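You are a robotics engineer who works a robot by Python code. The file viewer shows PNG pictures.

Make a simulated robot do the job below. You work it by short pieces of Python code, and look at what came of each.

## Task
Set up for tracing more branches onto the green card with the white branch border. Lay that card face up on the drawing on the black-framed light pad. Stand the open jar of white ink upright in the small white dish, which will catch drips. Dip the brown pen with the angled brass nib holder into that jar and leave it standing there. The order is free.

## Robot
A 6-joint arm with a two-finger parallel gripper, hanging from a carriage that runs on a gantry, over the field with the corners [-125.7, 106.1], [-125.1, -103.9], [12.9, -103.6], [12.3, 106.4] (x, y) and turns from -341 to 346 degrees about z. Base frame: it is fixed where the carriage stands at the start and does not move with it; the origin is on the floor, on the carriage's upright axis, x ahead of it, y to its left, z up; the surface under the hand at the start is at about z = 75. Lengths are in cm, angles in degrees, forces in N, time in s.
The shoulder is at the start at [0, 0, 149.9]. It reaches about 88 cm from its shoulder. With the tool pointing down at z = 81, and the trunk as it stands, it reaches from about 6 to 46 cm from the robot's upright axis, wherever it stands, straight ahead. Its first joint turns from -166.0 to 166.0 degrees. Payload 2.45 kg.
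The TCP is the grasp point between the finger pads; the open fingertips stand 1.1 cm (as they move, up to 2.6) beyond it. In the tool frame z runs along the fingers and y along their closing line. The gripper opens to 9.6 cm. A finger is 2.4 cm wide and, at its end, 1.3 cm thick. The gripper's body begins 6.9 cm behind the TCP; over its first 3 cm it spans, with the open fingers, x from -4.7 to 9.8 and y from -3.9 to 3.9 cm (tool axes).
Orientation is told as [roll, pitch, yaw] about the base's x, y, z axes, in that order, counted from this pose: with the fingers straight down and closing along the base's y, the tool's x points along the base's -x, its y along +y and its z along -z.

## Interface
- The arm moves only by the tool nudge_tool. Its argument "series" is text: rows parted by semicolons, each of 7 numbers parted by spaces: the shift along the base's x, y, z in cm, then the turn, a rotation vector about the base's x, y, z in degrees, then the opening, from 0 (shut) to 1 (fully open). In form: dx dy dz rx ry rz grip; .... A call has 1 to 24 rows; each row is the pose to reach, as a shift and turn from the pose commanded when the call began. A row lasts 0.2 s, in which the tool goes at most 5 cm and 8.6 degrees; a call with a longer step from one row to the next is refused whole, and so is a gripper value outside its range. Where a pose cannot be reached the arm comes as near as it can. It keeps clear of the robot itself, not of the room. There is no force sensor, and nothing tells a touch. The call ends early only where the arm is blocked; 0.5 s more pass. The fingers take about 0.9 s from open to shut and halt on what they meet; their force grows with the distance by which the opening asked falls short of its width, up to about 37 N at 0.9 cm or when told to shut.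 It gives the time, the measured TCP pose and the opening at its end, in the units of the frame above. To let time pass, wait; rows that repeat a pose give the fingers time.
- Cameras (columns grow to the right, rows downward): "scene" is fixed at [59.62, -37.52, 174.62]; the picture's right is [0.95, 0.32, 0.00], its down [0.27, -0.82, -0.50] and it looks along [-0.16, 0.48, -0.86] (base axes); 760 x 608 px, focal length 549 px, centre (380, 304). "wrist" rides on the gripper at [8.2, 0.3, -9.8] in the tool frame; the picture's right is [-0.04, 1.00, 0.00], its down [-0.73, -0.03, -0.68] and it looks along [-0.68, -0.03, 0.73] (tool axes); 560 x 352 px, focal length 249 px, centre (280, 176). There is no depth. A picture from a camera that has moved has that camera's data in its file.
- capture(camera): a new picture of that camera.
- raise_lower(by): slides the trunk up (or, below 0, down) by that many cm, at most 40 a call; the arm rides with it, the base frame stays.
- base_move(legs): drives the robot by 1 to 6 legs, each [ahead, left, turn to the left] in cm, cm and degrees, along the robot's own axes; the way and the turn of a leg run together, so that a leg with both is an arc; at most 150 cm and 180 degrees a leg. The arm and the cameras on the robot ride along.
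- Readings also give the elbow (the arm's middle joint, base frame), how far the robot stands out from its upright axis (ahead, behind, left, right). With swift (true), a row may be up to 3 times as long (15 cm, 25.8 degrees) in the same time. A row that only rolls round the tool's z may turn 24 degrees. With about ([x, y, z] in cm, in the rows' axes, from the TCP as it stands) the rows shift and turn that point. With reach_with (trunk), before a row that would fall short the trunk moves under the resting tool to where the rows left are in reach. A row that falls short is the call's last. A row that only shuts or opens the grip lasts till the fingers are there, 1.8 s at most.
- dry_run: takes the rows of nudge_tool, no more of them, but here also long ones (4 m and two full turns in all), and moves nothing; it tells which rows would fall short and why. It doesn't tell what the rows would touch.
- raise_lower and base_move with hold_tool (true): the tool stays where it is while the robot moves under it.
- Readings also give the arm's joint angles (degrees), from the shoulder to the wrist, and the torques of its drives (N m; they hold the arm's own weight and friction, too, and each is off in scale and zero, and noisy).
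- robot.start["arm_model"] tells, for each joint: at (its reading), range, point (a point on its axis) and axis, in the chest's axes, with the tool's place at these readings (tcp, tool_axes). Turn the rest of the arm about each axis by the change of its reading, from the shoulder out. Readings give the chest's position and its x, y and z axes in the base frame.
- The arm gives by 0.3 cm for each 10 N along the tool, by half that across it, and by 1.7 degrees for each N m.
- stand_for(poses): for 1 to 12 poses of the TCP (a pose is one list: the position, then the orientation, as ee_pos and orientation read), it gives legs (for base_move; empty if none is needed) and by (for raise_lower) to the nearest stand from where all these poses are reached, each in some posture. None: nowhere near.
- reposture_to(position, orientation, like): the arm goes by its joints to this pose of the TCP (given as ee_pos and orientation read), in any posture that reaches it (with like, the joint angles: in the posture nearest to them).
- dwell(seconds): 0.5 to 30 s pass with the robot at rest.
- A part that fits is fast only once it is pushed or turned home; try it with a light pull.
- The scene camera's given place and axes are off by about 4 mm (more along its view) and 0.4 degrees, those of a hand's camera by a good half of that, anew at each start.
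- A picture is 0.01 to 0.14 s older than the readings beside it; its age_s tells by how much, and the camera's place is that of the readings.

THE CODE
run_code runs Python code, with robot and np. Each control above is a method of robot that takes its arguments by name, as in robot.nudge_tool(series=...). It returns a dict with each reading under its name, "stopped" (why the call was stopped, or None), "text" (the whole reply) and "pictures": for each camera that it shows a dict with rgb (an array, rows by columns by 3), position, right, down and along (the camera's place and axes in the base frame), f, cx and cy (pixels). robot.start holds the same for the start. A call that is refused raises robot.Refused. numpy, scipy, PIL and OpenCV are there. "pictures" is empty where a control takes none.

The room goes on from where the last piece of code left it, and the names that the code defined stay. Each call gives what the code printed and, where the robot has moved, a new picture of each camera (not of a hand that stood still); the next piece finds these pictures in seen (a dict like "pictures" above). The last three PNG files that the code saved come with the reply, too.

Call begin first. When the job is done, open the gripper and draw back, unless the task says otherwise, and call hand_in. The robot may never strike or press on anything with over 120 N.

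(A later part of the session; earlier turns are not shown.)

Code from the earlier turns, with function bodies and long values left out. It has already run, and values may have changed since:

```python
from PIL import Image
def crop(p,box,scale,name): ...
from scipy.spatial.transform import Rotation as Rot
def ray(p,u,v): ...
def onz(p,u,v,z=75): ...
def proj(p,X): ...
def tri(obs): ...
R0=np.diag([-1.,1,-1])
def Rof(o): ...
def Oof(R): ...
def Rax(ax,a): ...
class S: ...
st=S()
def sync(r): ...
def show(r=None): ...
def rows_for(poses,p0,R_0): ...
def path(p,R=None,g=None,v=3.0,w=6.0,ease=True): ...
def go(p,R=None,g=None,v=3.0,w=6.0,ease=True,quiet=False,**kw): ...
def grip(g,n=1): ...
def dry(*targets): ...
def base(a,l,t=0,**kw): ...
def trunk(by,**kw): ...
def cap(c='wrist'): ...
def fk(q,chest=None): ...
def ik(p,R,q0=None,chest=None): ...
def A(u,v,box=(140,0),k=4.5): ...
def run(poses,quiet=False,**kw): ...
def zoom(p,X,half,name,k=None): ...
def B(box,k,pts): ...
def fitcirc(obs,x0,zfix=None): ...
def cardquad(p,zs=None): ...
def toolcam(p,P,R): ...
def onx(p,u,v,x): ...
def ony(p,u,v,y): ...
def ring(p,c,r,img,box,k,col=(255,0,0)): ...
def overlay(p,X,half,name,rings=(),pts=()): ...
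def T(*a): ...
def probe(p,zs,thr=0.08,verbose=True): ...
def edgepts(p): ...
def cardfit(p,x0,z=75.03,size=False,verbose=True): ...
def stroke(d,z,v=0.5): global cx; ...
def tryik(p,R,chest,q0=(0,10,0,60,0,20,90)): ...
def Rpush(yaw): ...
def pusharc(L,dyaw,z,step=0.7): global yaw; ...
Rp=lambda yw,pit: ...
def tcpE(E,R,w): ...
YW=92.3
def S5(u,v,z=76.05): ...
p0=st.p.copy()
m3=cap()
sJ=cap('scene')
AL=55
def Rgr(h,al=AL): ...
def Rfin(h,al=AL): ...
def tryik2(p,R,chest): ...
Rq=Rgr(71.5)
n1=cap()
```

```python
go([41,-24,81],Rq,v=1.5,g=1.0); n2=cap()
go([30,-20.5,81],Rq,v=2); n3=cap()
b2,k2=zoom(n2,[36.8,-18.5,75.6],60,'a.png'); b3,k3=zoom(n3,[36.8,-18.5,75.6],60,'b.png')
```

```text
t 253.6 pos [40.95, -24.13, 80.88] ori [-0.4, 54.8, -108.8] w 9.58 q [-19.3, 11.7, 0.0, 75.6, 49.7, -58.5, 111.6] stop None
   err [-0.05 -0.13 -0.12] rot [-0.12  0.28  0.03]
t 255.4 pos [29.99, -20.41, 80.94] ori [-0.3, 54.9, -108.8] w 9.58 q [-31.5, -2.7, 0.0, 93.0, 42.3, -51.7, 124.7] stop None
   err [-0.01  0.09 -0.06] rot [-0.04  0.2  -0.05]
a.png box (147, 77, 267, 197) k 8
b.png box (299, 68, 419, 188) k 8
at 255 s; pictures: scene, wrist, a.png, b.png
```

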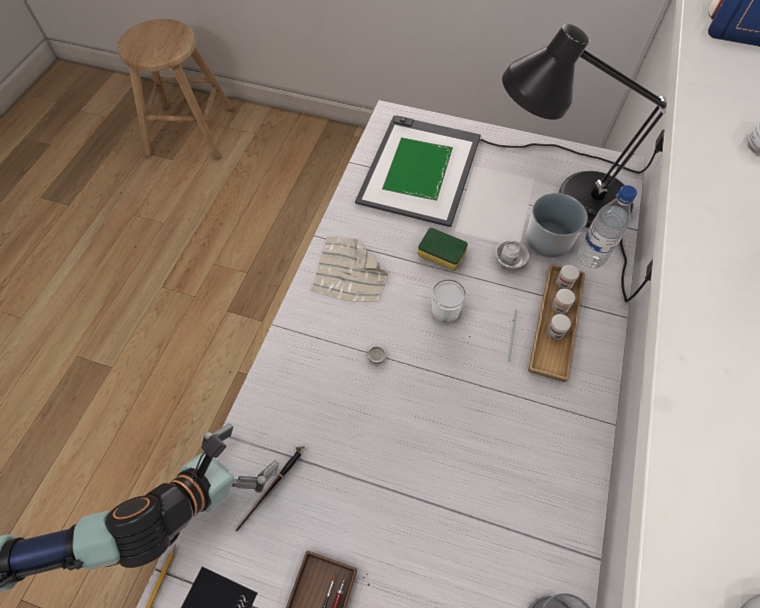

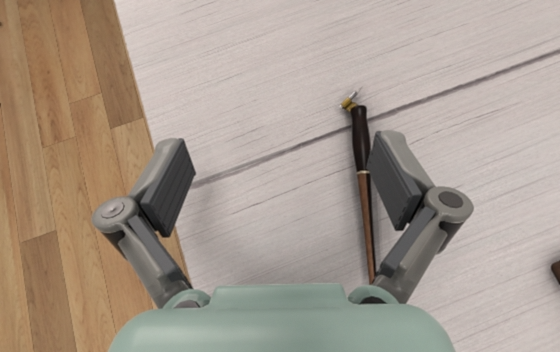

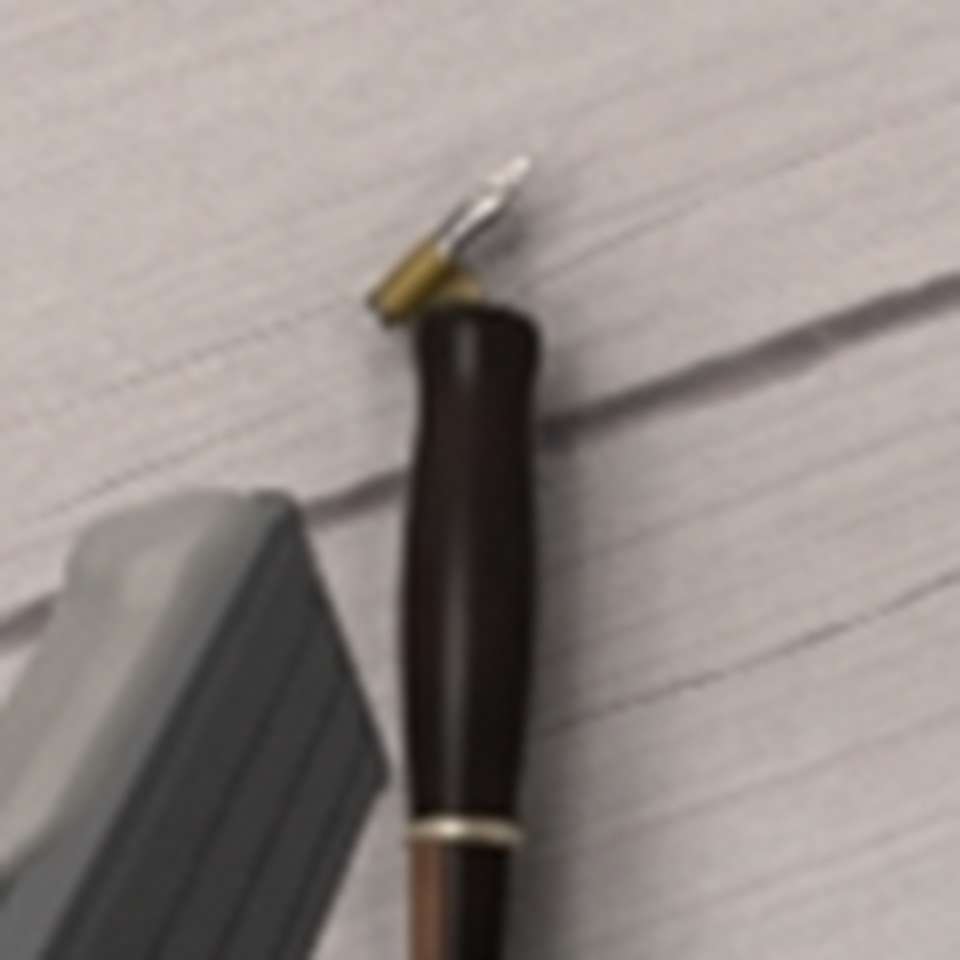

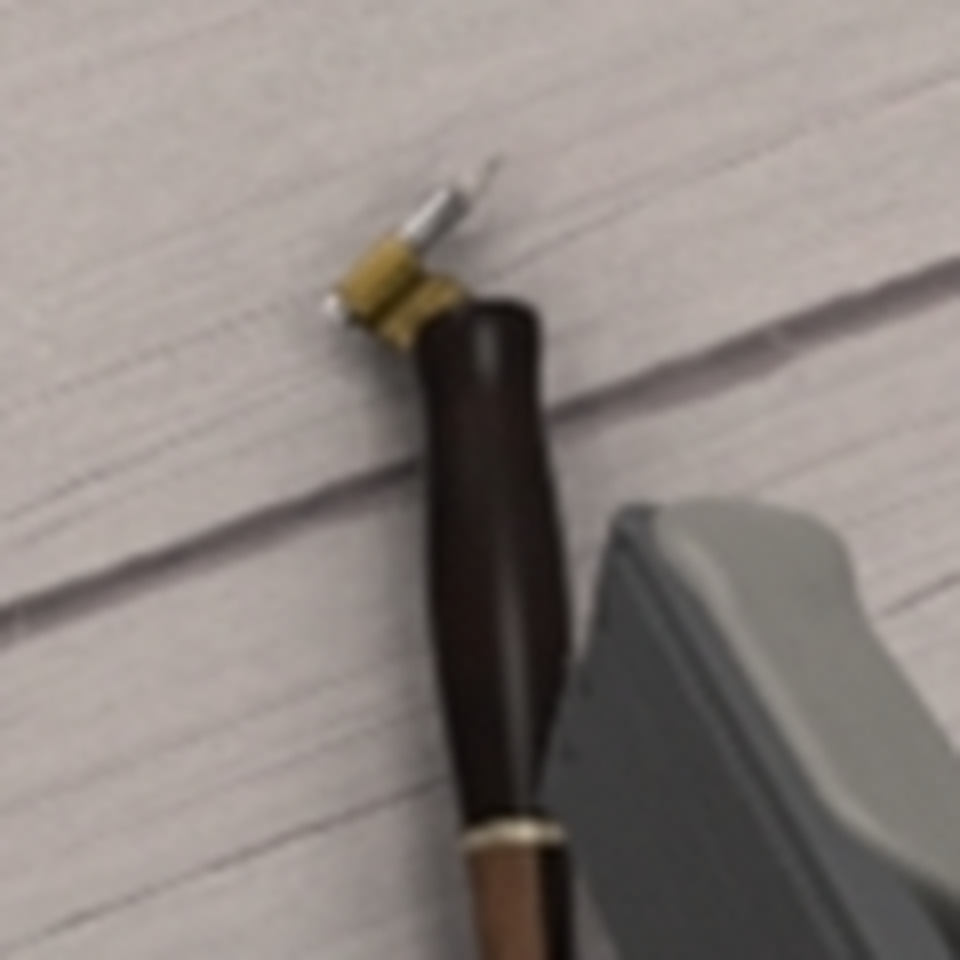

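```python
def T3(a,b,c):
    obs=[(n2,*B(b2,k2,[b])[0]),(n3,*B(b3,k3,[c])[0])]
    if a: obs.append((n1,180+a[0]/3.5,a[1]/3.5))
    X,e=tri(obs); print(X,np.array(e).ravel()); return X
ringc=T3((371,490),(465,836),(514,840))
neck=T3((365,300),(479,325),(478,320))
nback=T3((320,300),(378,312),(333,310))
tip=T3((384,234),(537,147),(498,157))
nmid=T3((346,268),(442,246),(408,238))
d=neck-ringc; d/=np.linalg.norm(d); print(d,np.degrees(np.arctan2(d[1],d[0])))
sh=onz(n1,180+384/3.5,985/3.5,75.42); print(sh, np.degrees(np.arctan2(*(neck-sh)[[1,0]])))
print('ring dia',(525-407)/8/248.8*((ringc-n2['position'])@n2['along']))
left=np.array([-d[1],d[0],0]);
for n,X in dict(nback=nback,tip=tip,nmid=nmid).items(): print(n,(X-ringc)@d,(X-ringc)@left,X[2]-neck[2])
```

```text
[ 35.76 -21.81  75.63] [ 0.24 -0.12  0.69 -0.71 -0.74  0.75]
[ 37.34 -17.16  75.9 ] [ 0.19 -0.1   0.31 -0.09 -0.41  0.18]
[ 36.35 -16.36  75.33] [ 0.51  0.08  0.52  0.03 -0.85 -0.11]
[ 38.38 -15.5   75.7 ] [ 0.59  0.54  0.93 -1.37 -1.11  0.74]
[ 37.2  -16.05  75.66] [ 0.19 -0.65  0.63 -0.19 -0.72  0.77]
[0.32 0.95 0.05] 71.2814028594537
[ 32.29 -32.28  75.42] 71.53660429726193
ring dia 1.078616517426397
nback 5.317367545956778 1.1878713156212997 -0.5751550498929845
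tip 6.804358521560687 -0.4578697030535514 -0.19953627531035067
nmid 5.9079156437955 0.4885022153889667 -0.24562275927641508
at 255 s; pictures: none, as the robot has not moved
```

```python
hd=71.45; dh=np.array([np.cos(np.radians(hd)),np.sin(np.radians(hd)),0]); Rq=Rgr(hd)
pg=ringc-2.25*dh; pg[2]=77.5
go(pg+[0,0,3.5],Rq,g=0.27,v=1.5)
go(pg+[0,0,1.0],v=1.0)
r=probe(pg,[78.0,77.75,77.55,77.4,77.25,77.1,76.95,76.8],thr=0.16)
n4=cap(); crop(n4,(200,0,360,240),4.3,'a.png')
```

```text
t 256.9 pos [34.98, -23.92, 80.86] ori [-0.5, 55.0, -108.8] w 2.54 q [-22.5, 2.2, 0.0, 87.5, 47.5, -57.7, 116.1] stop None
   err [-0.07  0.02 -0.14] rot [0.09 0.27 0.16]
t 258.0 pos [35.09, -24.02, 78.38] ori [-0.4, 55.0, -108.8] w 2.54 q [-22.5, 2.9, 0.0, 82.0, 49.9, -54.5, 111.8] stop None
   err [ 0.04 -0.08 -0.12] rot [0.07 0.22 0.08]
78.0 [34.99, -23.82, 77.97] [-0.06  0.12 -0.03] [-0.3, 54.8, -108.7] [0.46, 9.88, -0.04, 5.79, 0.59, 0.42, -0.12] 2.54
77.75 [35.18, -24.02, 77.76] [ 0.13 -0.08  0.01] [-0.4, 54.8, -108.9] [0.4, 9.84, -0.09, 5.58, 0.59, 0.41, -0.15] 2.54
77.55 [35.03, -23.92, 77.47] [-0.02  0.02 -0.08] [-0.4, 54.8, -108.9] [0.67, 9.75, -0.16, 5.8, 0.56, 0.37, -0.15] 2.54
77.4 [35.04, -23.92, 77.46] [-0.01  0.02  0.06] [-0.3, 55.0, -108.9] [0.73, 9.39, -0.1, 4.61, 0.38, 0.37, -0.11] 2.54
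77.25 [35.05, -23.93, 77.45] [0.   0.01 0.2 ] [-0.2, 55.1, -108.6] [1.09, 7.08, -0.19, 3.06, -0.16, 0.37, -0.11] 2.54
at 260 s; pictures: scene, wrist, a.png
```

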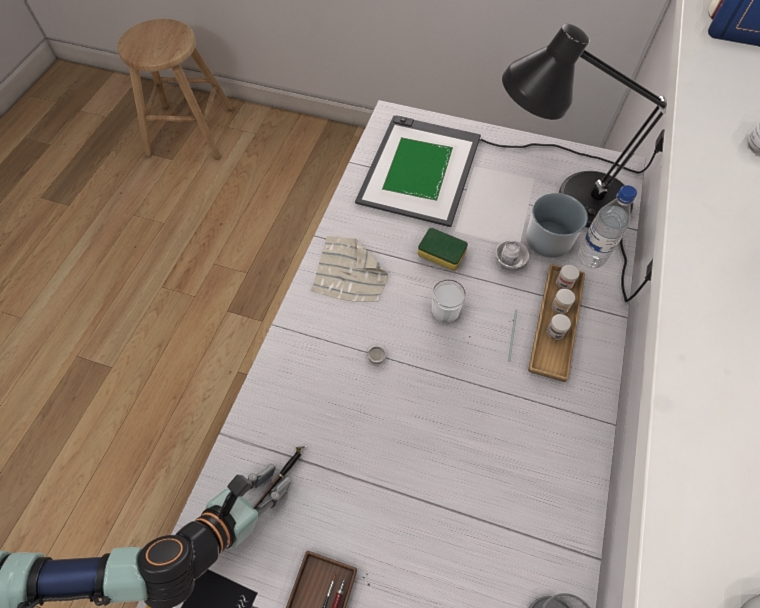

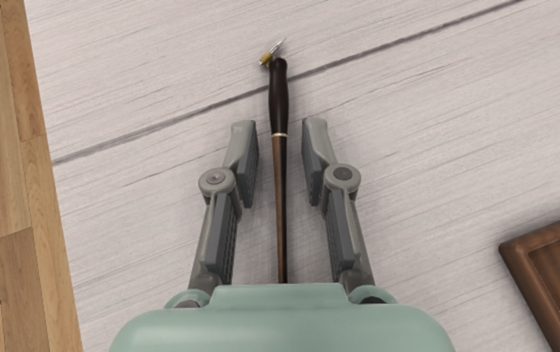

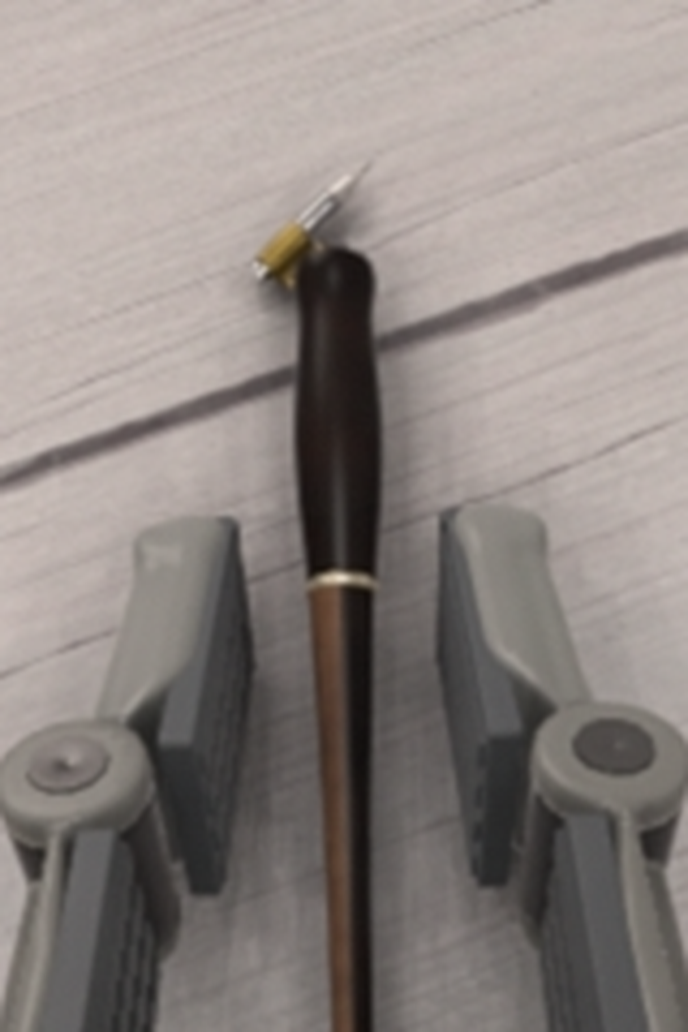

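```python
go([pg[0],pg[1],77.53],ease=False)
run([(st.p,st.R,g) for g in np.linspace(0.2,0.0,6)]+[(st.p,st.R,0.0)])
n5=cap(); Pp=np.array(st.r['ee_pos']); Rpp=Rof(st.r['orientation'])
go([pg[0],pg[1],80.5],v=0.6)
n6=cap(); sK=cap('scene')
im=np.hstack([x['rgb'][10:290,225:335] for x in (n4,n5,n6)]); crop(im,(0,0,330,280),3.6,'a.png')
crop(sK,(170,410,330,570),6,'b.png')
```

```text
t 260.9 pos [34.99, -23.95, 77.46] ori [-0.3, 54.8, -108.7] w 2.54 q [-22.5, 3.1, 0.0, 79.9, 50.9, -53.3, 110.0] stop None
   err [-0.06 -0.01 -0.07] rot [-0.13  0.23  0.1 ]
t 267.7 pos [34.99, -23.95, 77.46] ori [-0.3, 54.8, -108.8] w 0.86 q [-22.5, 3.1, 0.0, 79.9, 50.8, -53.3, 110.0] stop None
   err [-0.06 -0.01 -0.07] rot [-0.13  0.23 -0.  ]
t 269.4 pos [34.97, -23.94, 80.31] ori [-0.3, 54.8, -108.8] w 0.86 q [-22.6, 2.2, 0.0, 86.6, 47.7, -56.9, 115.5] stop None
   err [-0.08 -0.   -0.19] rot [-0.13  0.23 -0.  ]
at 269 s; pictures: scene, wrist, a.png, b.png
```

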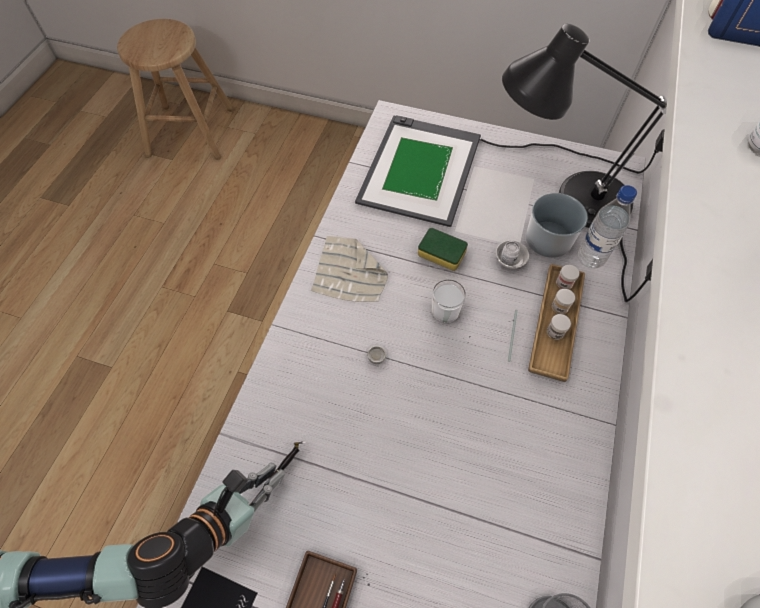

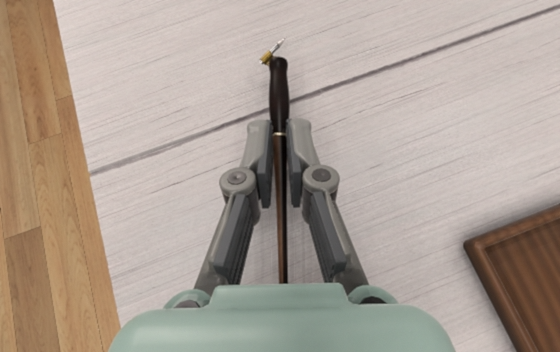

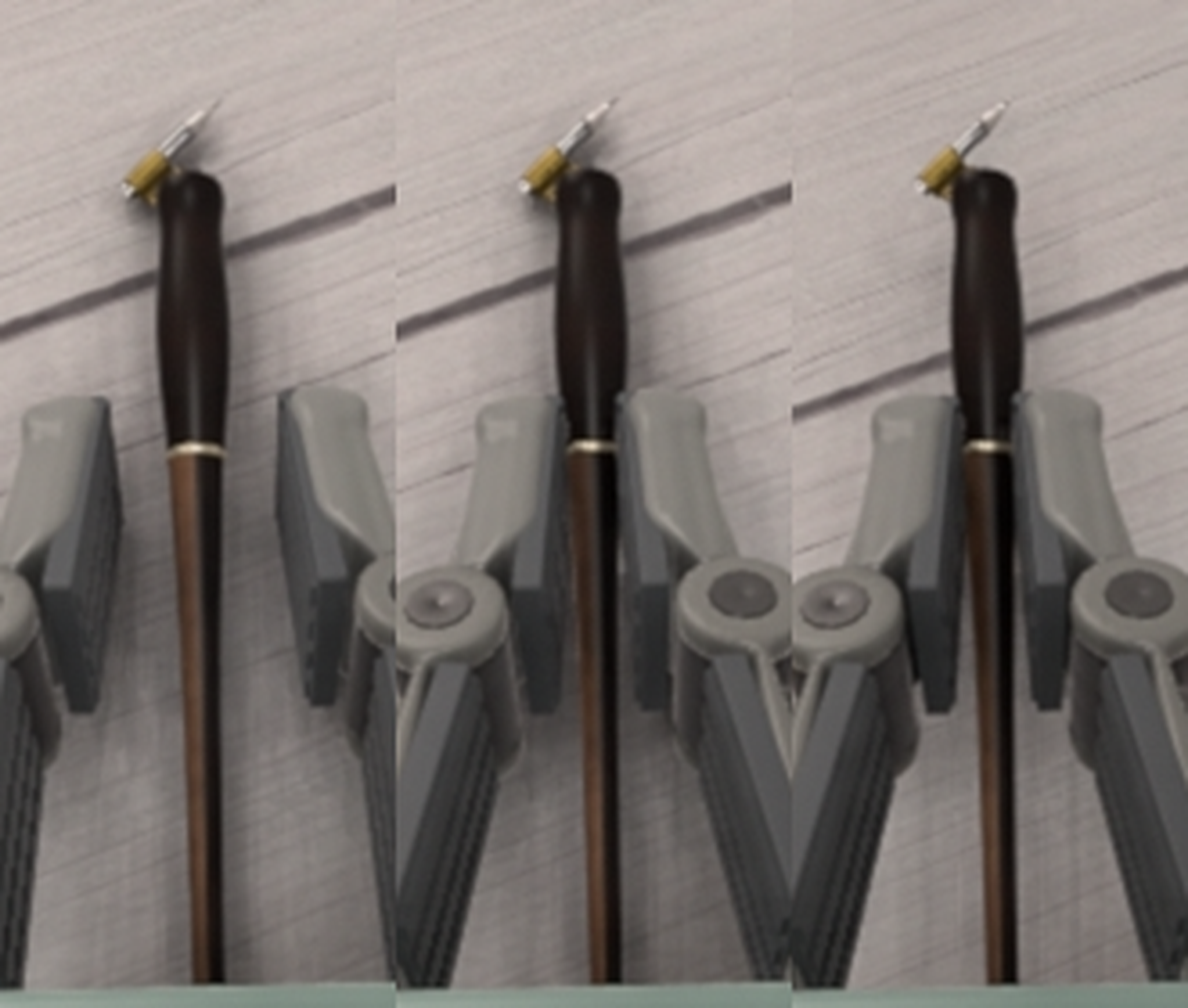

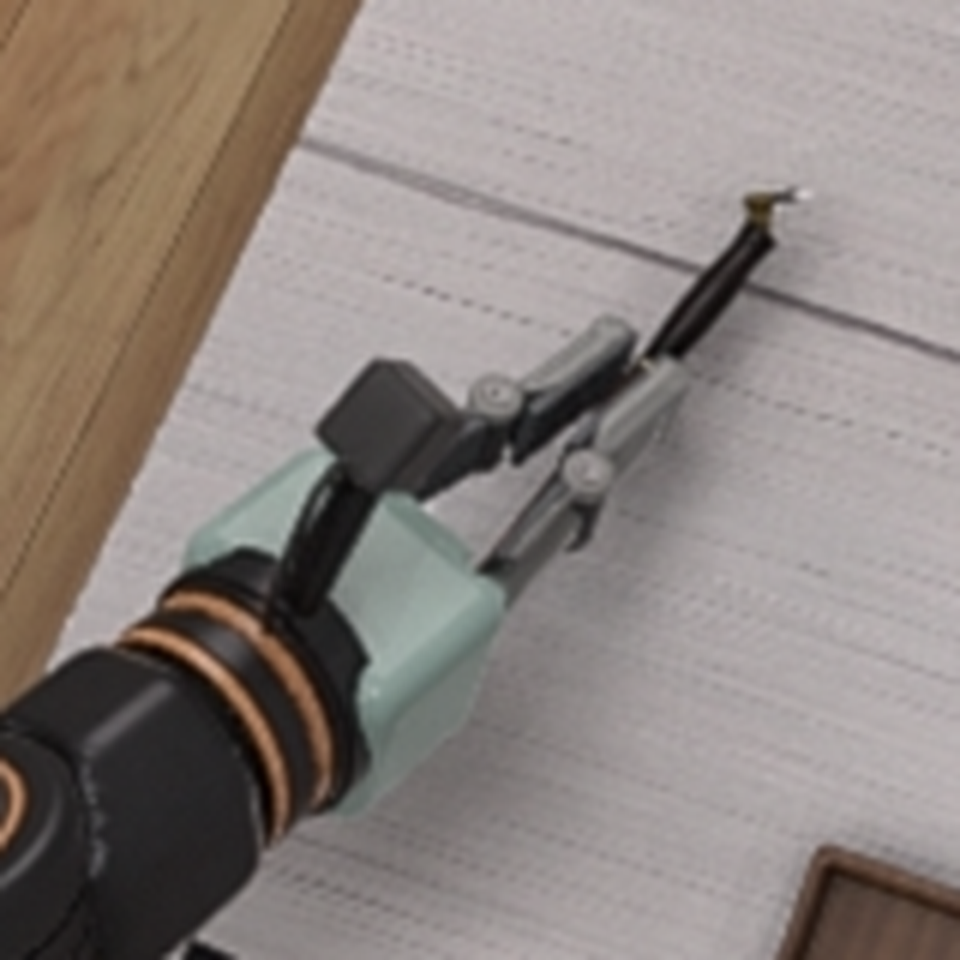

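```python
def N5(u,v,z): return Rpp.T@(onz(n5,225+(u-396)/3.6,10+v/3.6,z)-Pp)
t_ring=N5(591,452,75.6); t_tip=N5(619,96,75.65); t_nb=N5(524,189,75.33); t_neck=N5(590,190,75.68); t_sh=N5(605,980,75.42)
t_d=t_neck-t_sh; t_d/=np.linalg.norm(t_d)
print(t_ring,t_tip,t_nb,t_neck,t_sh,t_d,np.degrees(np.arctan2(t_d[2],t_d[0])))
go([36,-22,94],v=1.5)
trunk(4)
def Rup(h):
    Rf=Rfin(h); dw=Rf@t_d; axv=np.cross(dw,[0,0,-1]); 
    return Rot.from_rotvec(axv/np.linalg.norm(axv)*np.arcsin(np.linalg.norm(axv))).as_matrix()@Rf
Rmid=Rq@Rax('z',-90)
print(ik(np.array([38,-20,98]),Rq@Rax('z',-90)),ik(np.array([38,-20,98]),Rq@Rax('z',90)))
print(ik(np.array([40,-20,96]),Rup(45)))
```

```text
[-0.19 -0.07  2.96] [3.86 0.6  8.61] [ 2.65 -1.2   7.46] [2.75 0.03 6.98] [-5.18 -0.04 -3.8 ] [0.59 0.01 0.81] 53.68643291963194
t 272.3 pos [35.98, -21.92, 94.1] ori [-0.2, 54.8, -108.7] w 0.86 q [-24.8, 6.5, 0.0, 107.0, 38.6, -73.6, 135.8] stop None
   err [-0.02  0.08  0.1 ] rot [-0.15  0.17  0.01]
t 273.4 pos [36.03, -21.9, 97.83] ori [-0.3, 54.8, -108.8] w 0.86 q [-24.8, 6.6, 0.0, 107.1, 38.6, -73.8, 135.9] stop None
[-3.44, -54.45, 136.43]
(array([-25.81,  10.72,   0.  , 102.01,  37.98, -72.14,  46.14]), np.float64(6.830840273885384e-14)) (array([-19.88,   8.11,   0.  ,  80.9 ,  77.8 , -54.41, 172.  ]), np.float64(11.04853222722184))
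(array([-36.51,  16.57,   0.  ,  99.95,   4.85, -80.51,  -7.83]), np.float64(5.0365426897191505e-12))
at 273 s; pictures: scene, wrist
```

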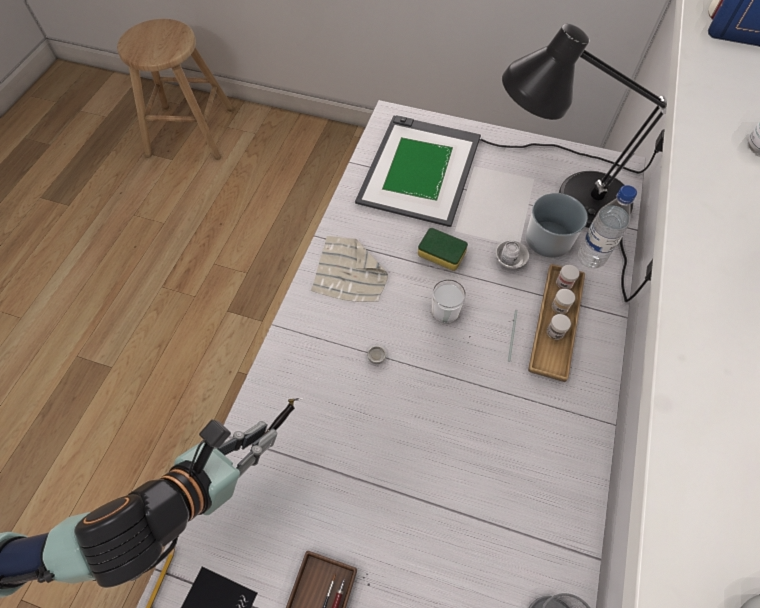

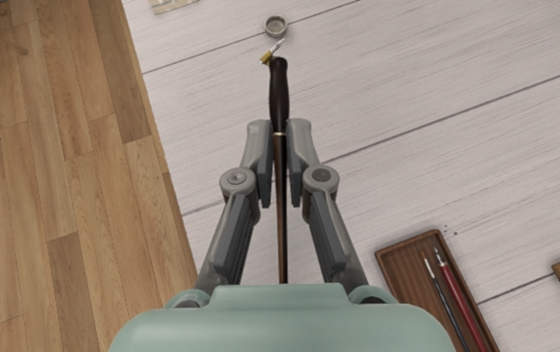

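```python
go([38,-20,98],Rmid,v=2,w=6)
Ru=Rup(45)
go([40,-20,96],Ru,v=2,w=6)
base(13.5,40)
go([54,20,96],Ru,v=2)
o1=cap(); sL=cap('scene')
def penpts(r=None):
    r=r or st.r; P=np.array(r['ee_pos']); R=Rof(r['orientation'])
    return [P+R@t for t in (t_tip,t_nb,t_neck,t_ring,t_neck-16.2*t_d)]
print(penpts())
overlay(sL,penpts()[3],70,'a.png',pts=penpts())
im=np.hstack([x['rgb'][10:290,225:335] for x in (n5,o1)]); crop(im,(0,0,220,280),3.6,'b.png')
```

```text
t 278.1 pos [37.92, -20.03, 98.06] ori [54.8, 0.1, -18.7] w 0.86 q [-26.2, 10.6, 0.0, 102.3, 37.7, -72.3, 46.4] stop None
   err [-0.08 -0.03  0.06] rot [-0.16  0.16 -0.15]
t 281.7 pos [39.91, -20.1, 96.12] ori [-0.5, -36.2, 45.3] w 0.86 q [-36.9, 16.5, 0.0, 100.2, 4.7, -80.7, -7.8] stop None
   err [-0.09 -0.1   0.12] rot [-0.16  0.    0.01]
t 284.4 pos [53.53, 19.65, 96.11] ori [-0.6, -36.3, 45.1] w 0.86 q [-36.9, 16.5, 0.0, 100.2, 4.6, -80.7, -7.6] stop None
[10.11, -14.03, -0.5] [10.24, -14.63, 136.47]
t 285.3 pos [54.07, 20.2, 95.98] ori [-0.6, -36.3, 45.1] w 0.86 q [-36.9, 17.3, 0.0, 98.8, 4.6, -80.1, -7.7] stop None
   err [ 0.07  0.2  -0.02] rot [-0.14 -0.12 -0.25]
[array([55.11, 21.97, 86.75]), array([56.58, 20.9 , 88.4 ]), array([55.46, 21.53, 88.73]), array([55.48, 21.48, 93.7 ]), array([ 55.42,  21.57, 104.93])]
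a.png box (392, 185, 532, 325) k 7
at 285 s; pictures: scene, wrist, a.png, b.png
```

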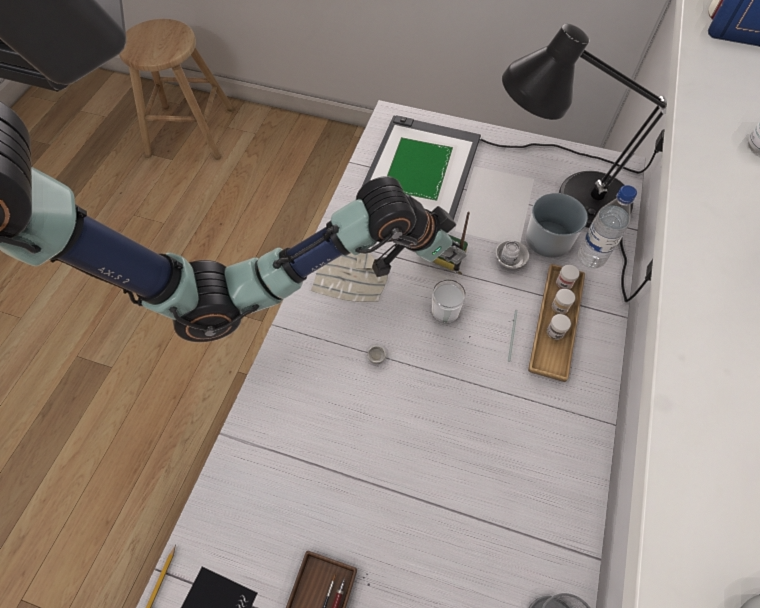

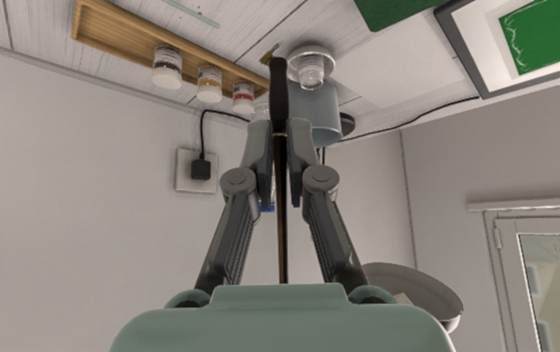

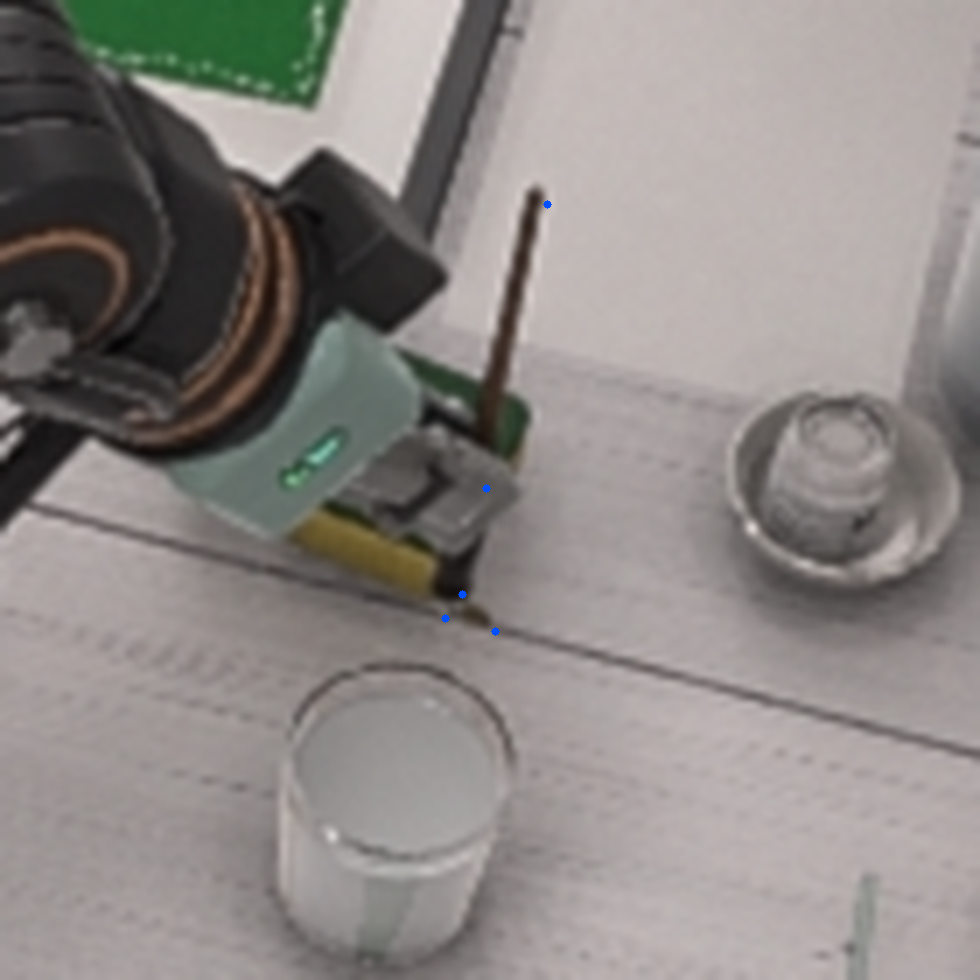

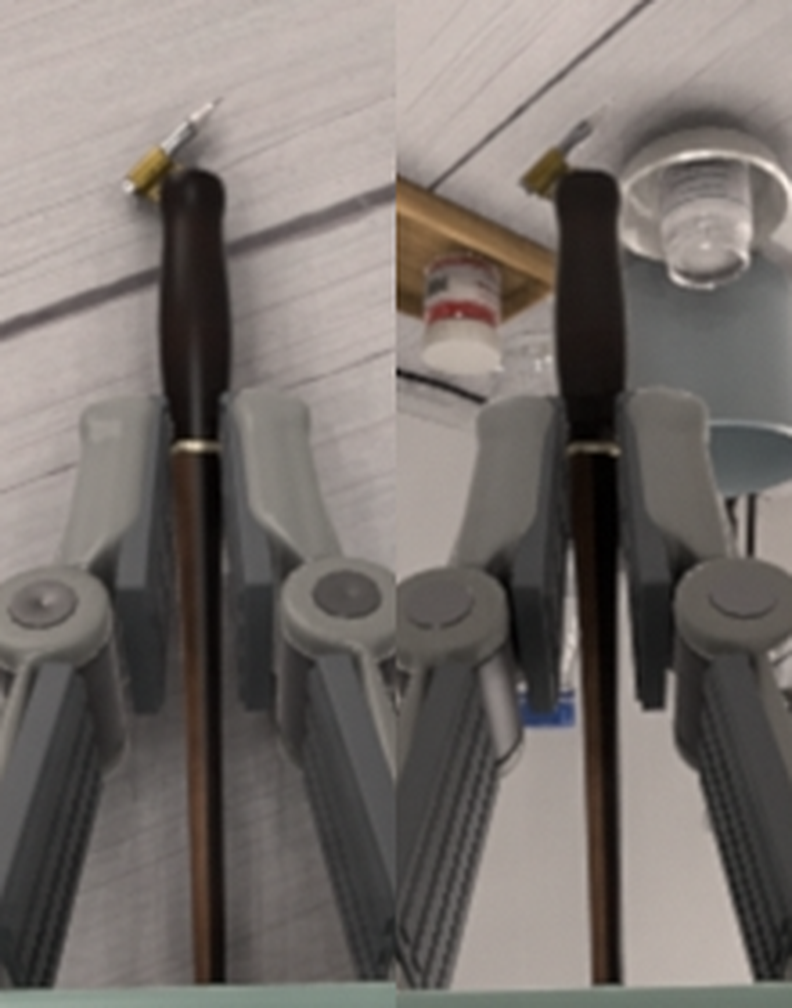

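```python
base(0,26,hold_tool=True)
fw=np.array([1,1,0])/2**.5; lf=np.array([-1,1,0])/2**.5
t_head=t_neck+1.0*t_d+np.array([0,-0.33,0])     # middle of the head's width
def tcp_for(X,R=None,t=None):
    R=Ru if R is None else R; t=t_head if t is None else t
    return np.array(X,float)-R@t
JR=np.array([65.2,36.95,79.8])
go(tcp_for(JR-3.5*fw-4*lf+[0,0,5]),Ru,v=1.5)
go(tcp_for(JR-2*fw-4*lf+[0,0,1.8]),Ru,v=1.0); j1=cap()
go(tcp_for(JR-2*fw-4*lf+[0,0,3.5]),Ru,v=1.0)
go(tcp_for(JR-3*fw+3*lf+[0,0,3.5]),Ru,v=1.0); j2=cap()
bj1,kj=overlay(j1,JR,40,'a.png',[(JR,1.54)]); bj2,kj=overlay(j2,JR,40,'b.png',[(JR,1.54)])
```

```text
t 290.9 pos [53.99, 20.23, 96.08] ori [-0.6, -36.3, 45.1] w 0.86 q [0.4, 4.3, 0.0, 116.5, 24.8, -93.0, -38.1] stop None
[9.93, 11.21, -0.4] [10.34, 11.43, 136.48]
t 294.1 pos [63.9, 30.58, 92.95] ori [-0.6, -36.3, 45.1] w 0.86 q [-13.0, 19.6, 0.0, 89.5, 18.5, -77.8, -31.2] stop None
   err [-0.05  0.05 -0.1 ] rot [-0.14 -0.12 -0.25]
t 295.4 pos [64.96, 31.57, 89.71] ori [-0.6, -36.3, 45.1] w 0.86 q [-13.9, 21.0, 0.0, 81.2, 18.7, -71.0, -32.6] stop None
   err [-0.05 -0.02 -0.14] rot [-0.14 -0.12 -0.25]
t 296.4 pos [65.07, 31.56, 91.49] ori [-0.6, -36.3, 45.1] w 0.86 q [-13.9, 21.4, 0.0, 83.8, 18.3, -73.8, -31.5] stop None
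   err [ 0.06 -0.03 -0.06] rot [-0.14 -0.12 -0.25]
t 298.8 pos [59.32, 35.79, 91.42] ori [-0.1, -36.5, 45.2] w 0.86 q [-21.0, 14.6, 0.0, 93.8, 14.8, -74.9, -24.1] stop None
   err [-0.04 -0.04 -0.13] rot [0.28 0.02 0.14]
a.png box (290, 4, 370, 84) k 12
b.png box (198, -4, 278, 76) k 12
at 299 s; pictures: scene, wrist, a.png, b.png
```

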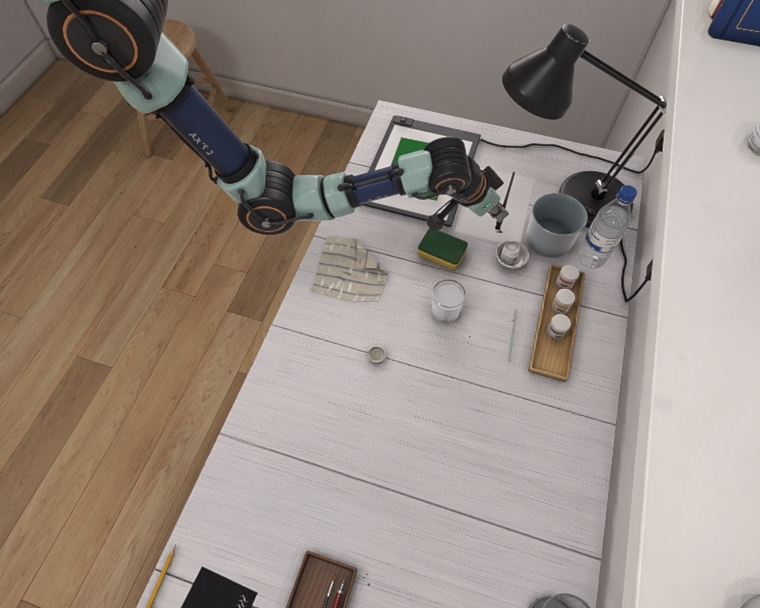

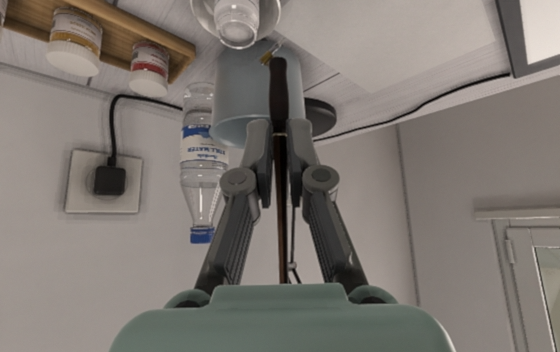

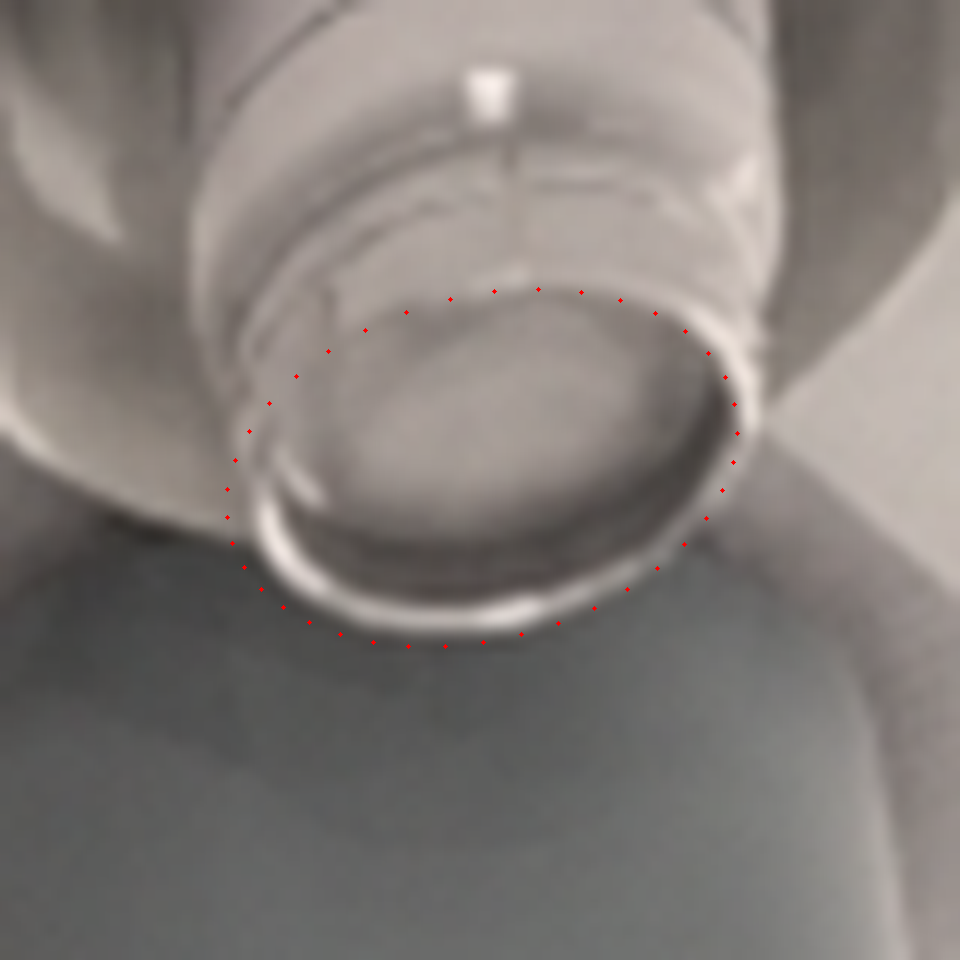

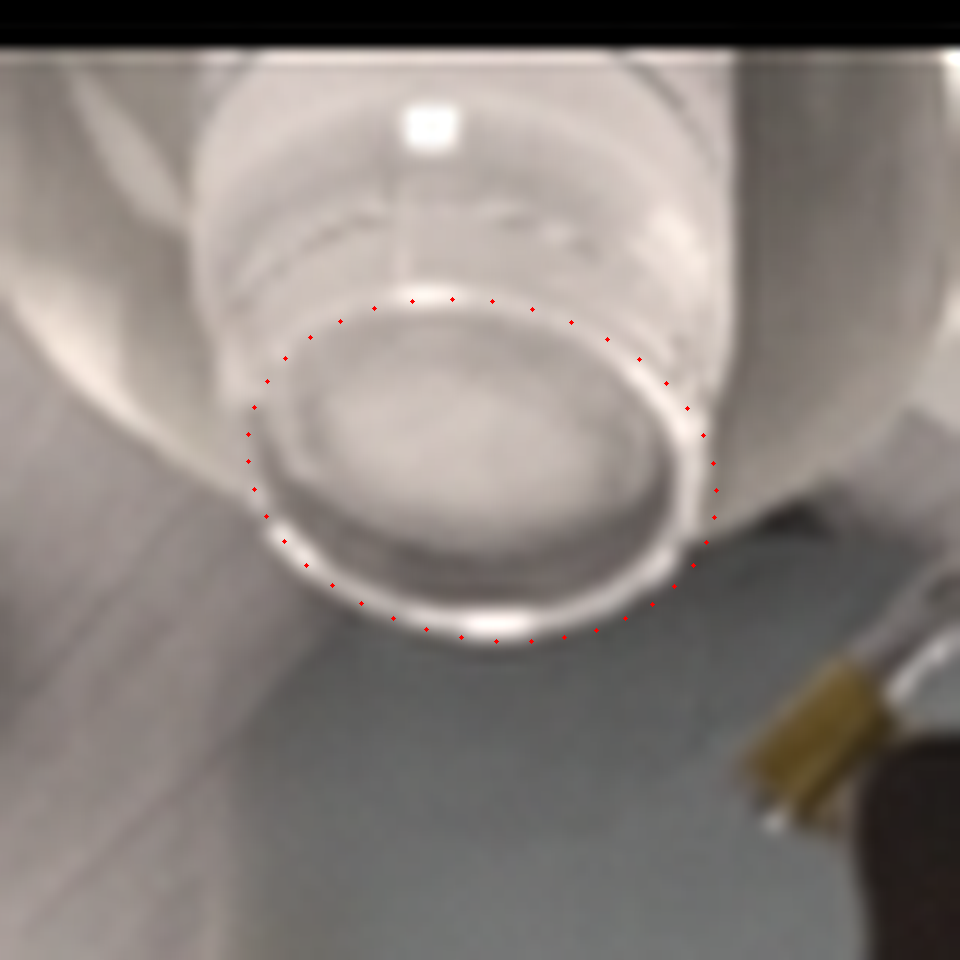

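```python
q1=B(bj1,12,[(540,272),(762,410),(440,637),(245,500),(690,300),(660,565),(310,598)])
q2=B(bj2,12,[(440,285),(707,480),(495,640),(245,440),(640,345),(655,585),(300,570)])
x,e=fitcirc([(j1,q1),(j2,q2)],[65.2,36.9,1.54],79.8); print(x,e); print(fitcirc([(j1,q1),(j2,q2)],[65.2,36.9,1.54,79.8]))
JR=np.array([x[0],x[1],79.8])
nrm=np.cross([0,1,0],t_d); print('nb fwd',(Ru@(t_nb-t_neck))@fw,'tip fwd',(Ru@(t_tip-t_neck))@fw)
t_head=t_neck+2.0*t_d+np.array([0,-0.40,0])+Ru.T@fw*0.12   # level with the tip
go(tcp_for(JR+[0,0,2.5]),Ru,v=1.0)
go(tcp_for(JR+[0,0,0.5]),Ru,v=0.6); j3=cap()
print(penpts()[:3])
bj3,_=overlay(j3,JR+[0,0,0.5],40,'a.png',[(JR,1.54)],pts=penpts()[:3])
```

```text
[65.1  36.89  1.55] 0.13077301489363324
(array([64.86, 36.65,  1.52, 80.08]), np.float64(0.08662157810760407))
nb fwd 0.36020587573489676 tip fwd 0.06656308478681218
t 300.4 pos [63.35, 35.7, 91.57] ori [0.0, -36.5, 45.2] w 0.86 q [-19.1, 20.7, 0.0, 85.0, 16.1, -72.8, -26.7] stop None
   err [-0.02 -0.03  0.02] rot [0.34 0.08 0.2 ]
t 301.6 pos [63.41, 35.74, 89.42] ori [0.0, -36.5, 45.2] w 0.86 q [-19.1, 20.3, 0.0, 81.7, 16.5, -69.3, -27.8] stop None
   err [ 0.04  0.01 -0.13] rot [0.34 0.08 0.2 ]
[array([64.4 , 37.6 , 80.21]), array([65.89, 36.53, 81.84]), array([64.76, 37.14, 82.17])]
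a.png box (231, -3, 311, 77) k 12
at 302 s; pictures: scene, wrist, a.png
```

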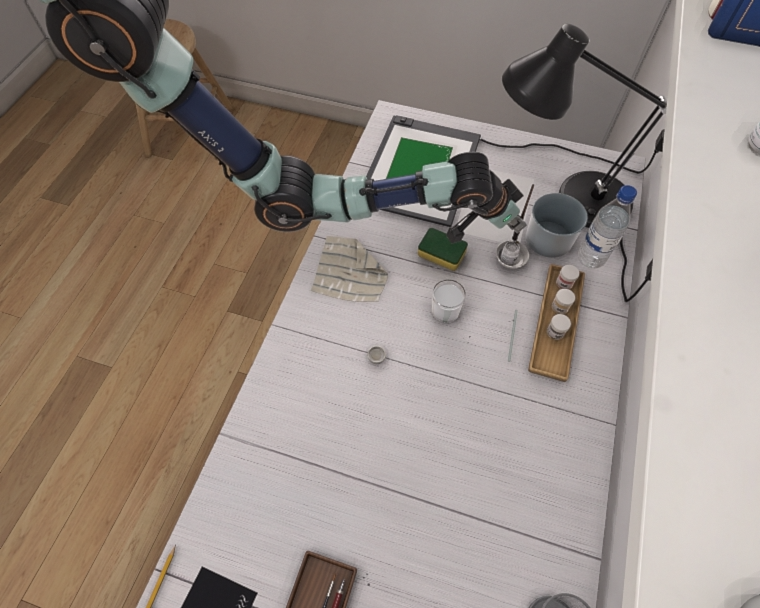

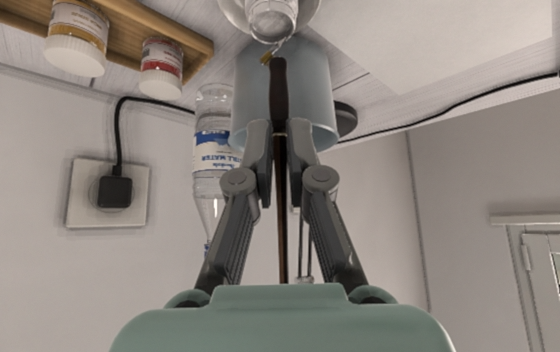

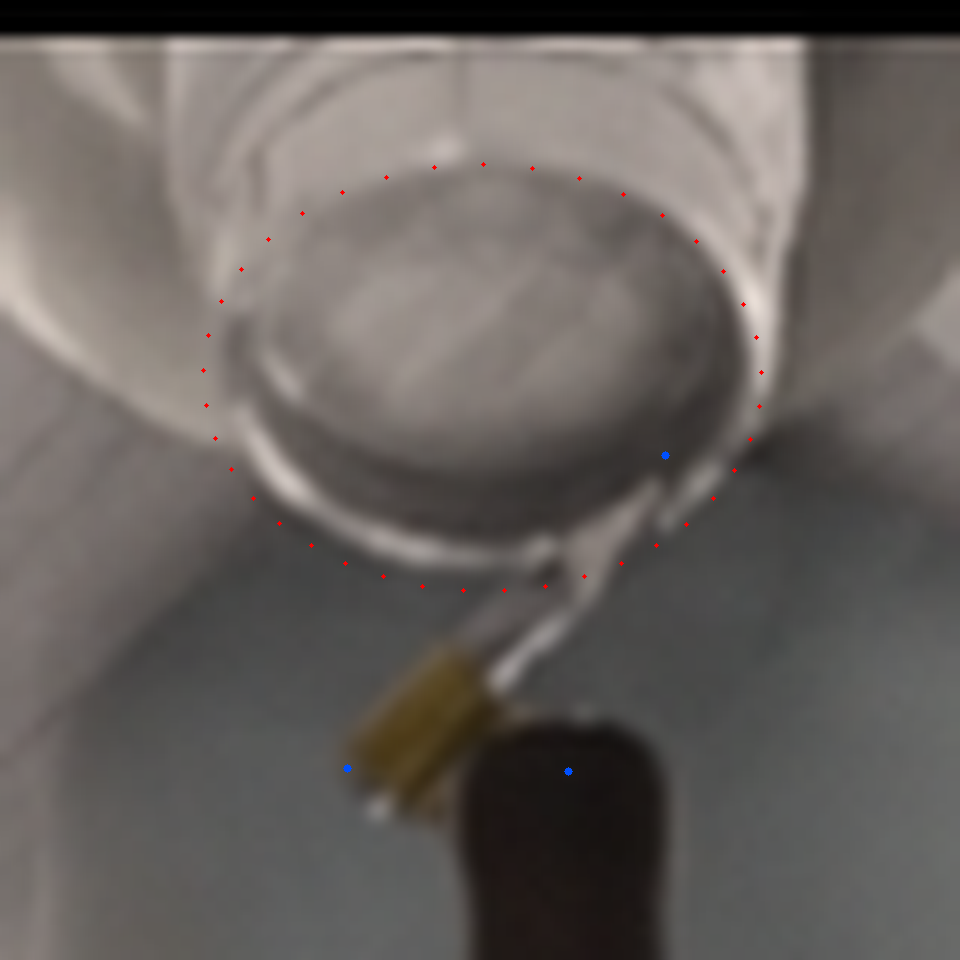

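```python
JC=JR-0.1*fw
ims=[]
for dz in (-0.7,-1.6,-2.4):
    go(tcp_for(JC+[0,0,dz]),Ru,v=0.35); p=cap(); print(penpts()[0],st.r['joint torques'])
    overlay(p,JR,45,'t.png',[(JR,1.54)]); ims.append(np.array(Image.open('t.png').resize((500,500))))
Image.fromarray(np.hstack(ims)).save('a.png')
import os; os.remove('t.png')
```

```text
t 302.9 pos [63.35, 35.71, 88.19] ori [0.0, -36.5, 45.2] w 0.86 q [-19.1, 20.0, 0.0, 80.0, 16.7, -67.3, -28.4] stop None
   err [ 0.06  0.05 -0.16] rot [0.34 0.08 0.2 ]
[64.34 37.57 78.98] [0.38, 14.93, -0.08, 5.71, 0.19, 0.7, -0.15]
t.png box (226, 1, 316, 91) k 11
t 303.9 pos [63.27, 35.6, 87.34] ori [0.0, -36.5, 45.2] w 0.86 q [-19.1, 19.9, 0.0, 78.4, 16.9, -65.8, -29.0] stop None
   err [-0.02 -0.06 -0.11] rot [0.34 0.08 0.2 ]
[64.26 37.46 78.13] [0.74, 14.94, -0.09, 5.86, 0.22, 0.66, -0.13]
t.png box (227, 15, 317, 105) k 11
t 305.0 pos [63.36, 35.63, 86.71] ori [0.0, -36.5, 45.2] w 0.86 q [-19.1, 19.9, 0.0, 76.9, 17.1, -64.3, -29.5] stop None
   err [ 0.07 -0.03  0.06] rot [0.34 0.08 0.2 ]
[64.35 37.49 77.5 ] [0.33, 15.07, -0.14, 5.81, 0.22, 0.69, -0.13]
t.png box (229, 25, 319, 115) k 11
at 305 s; pictures: scene, wrist, a.png
```

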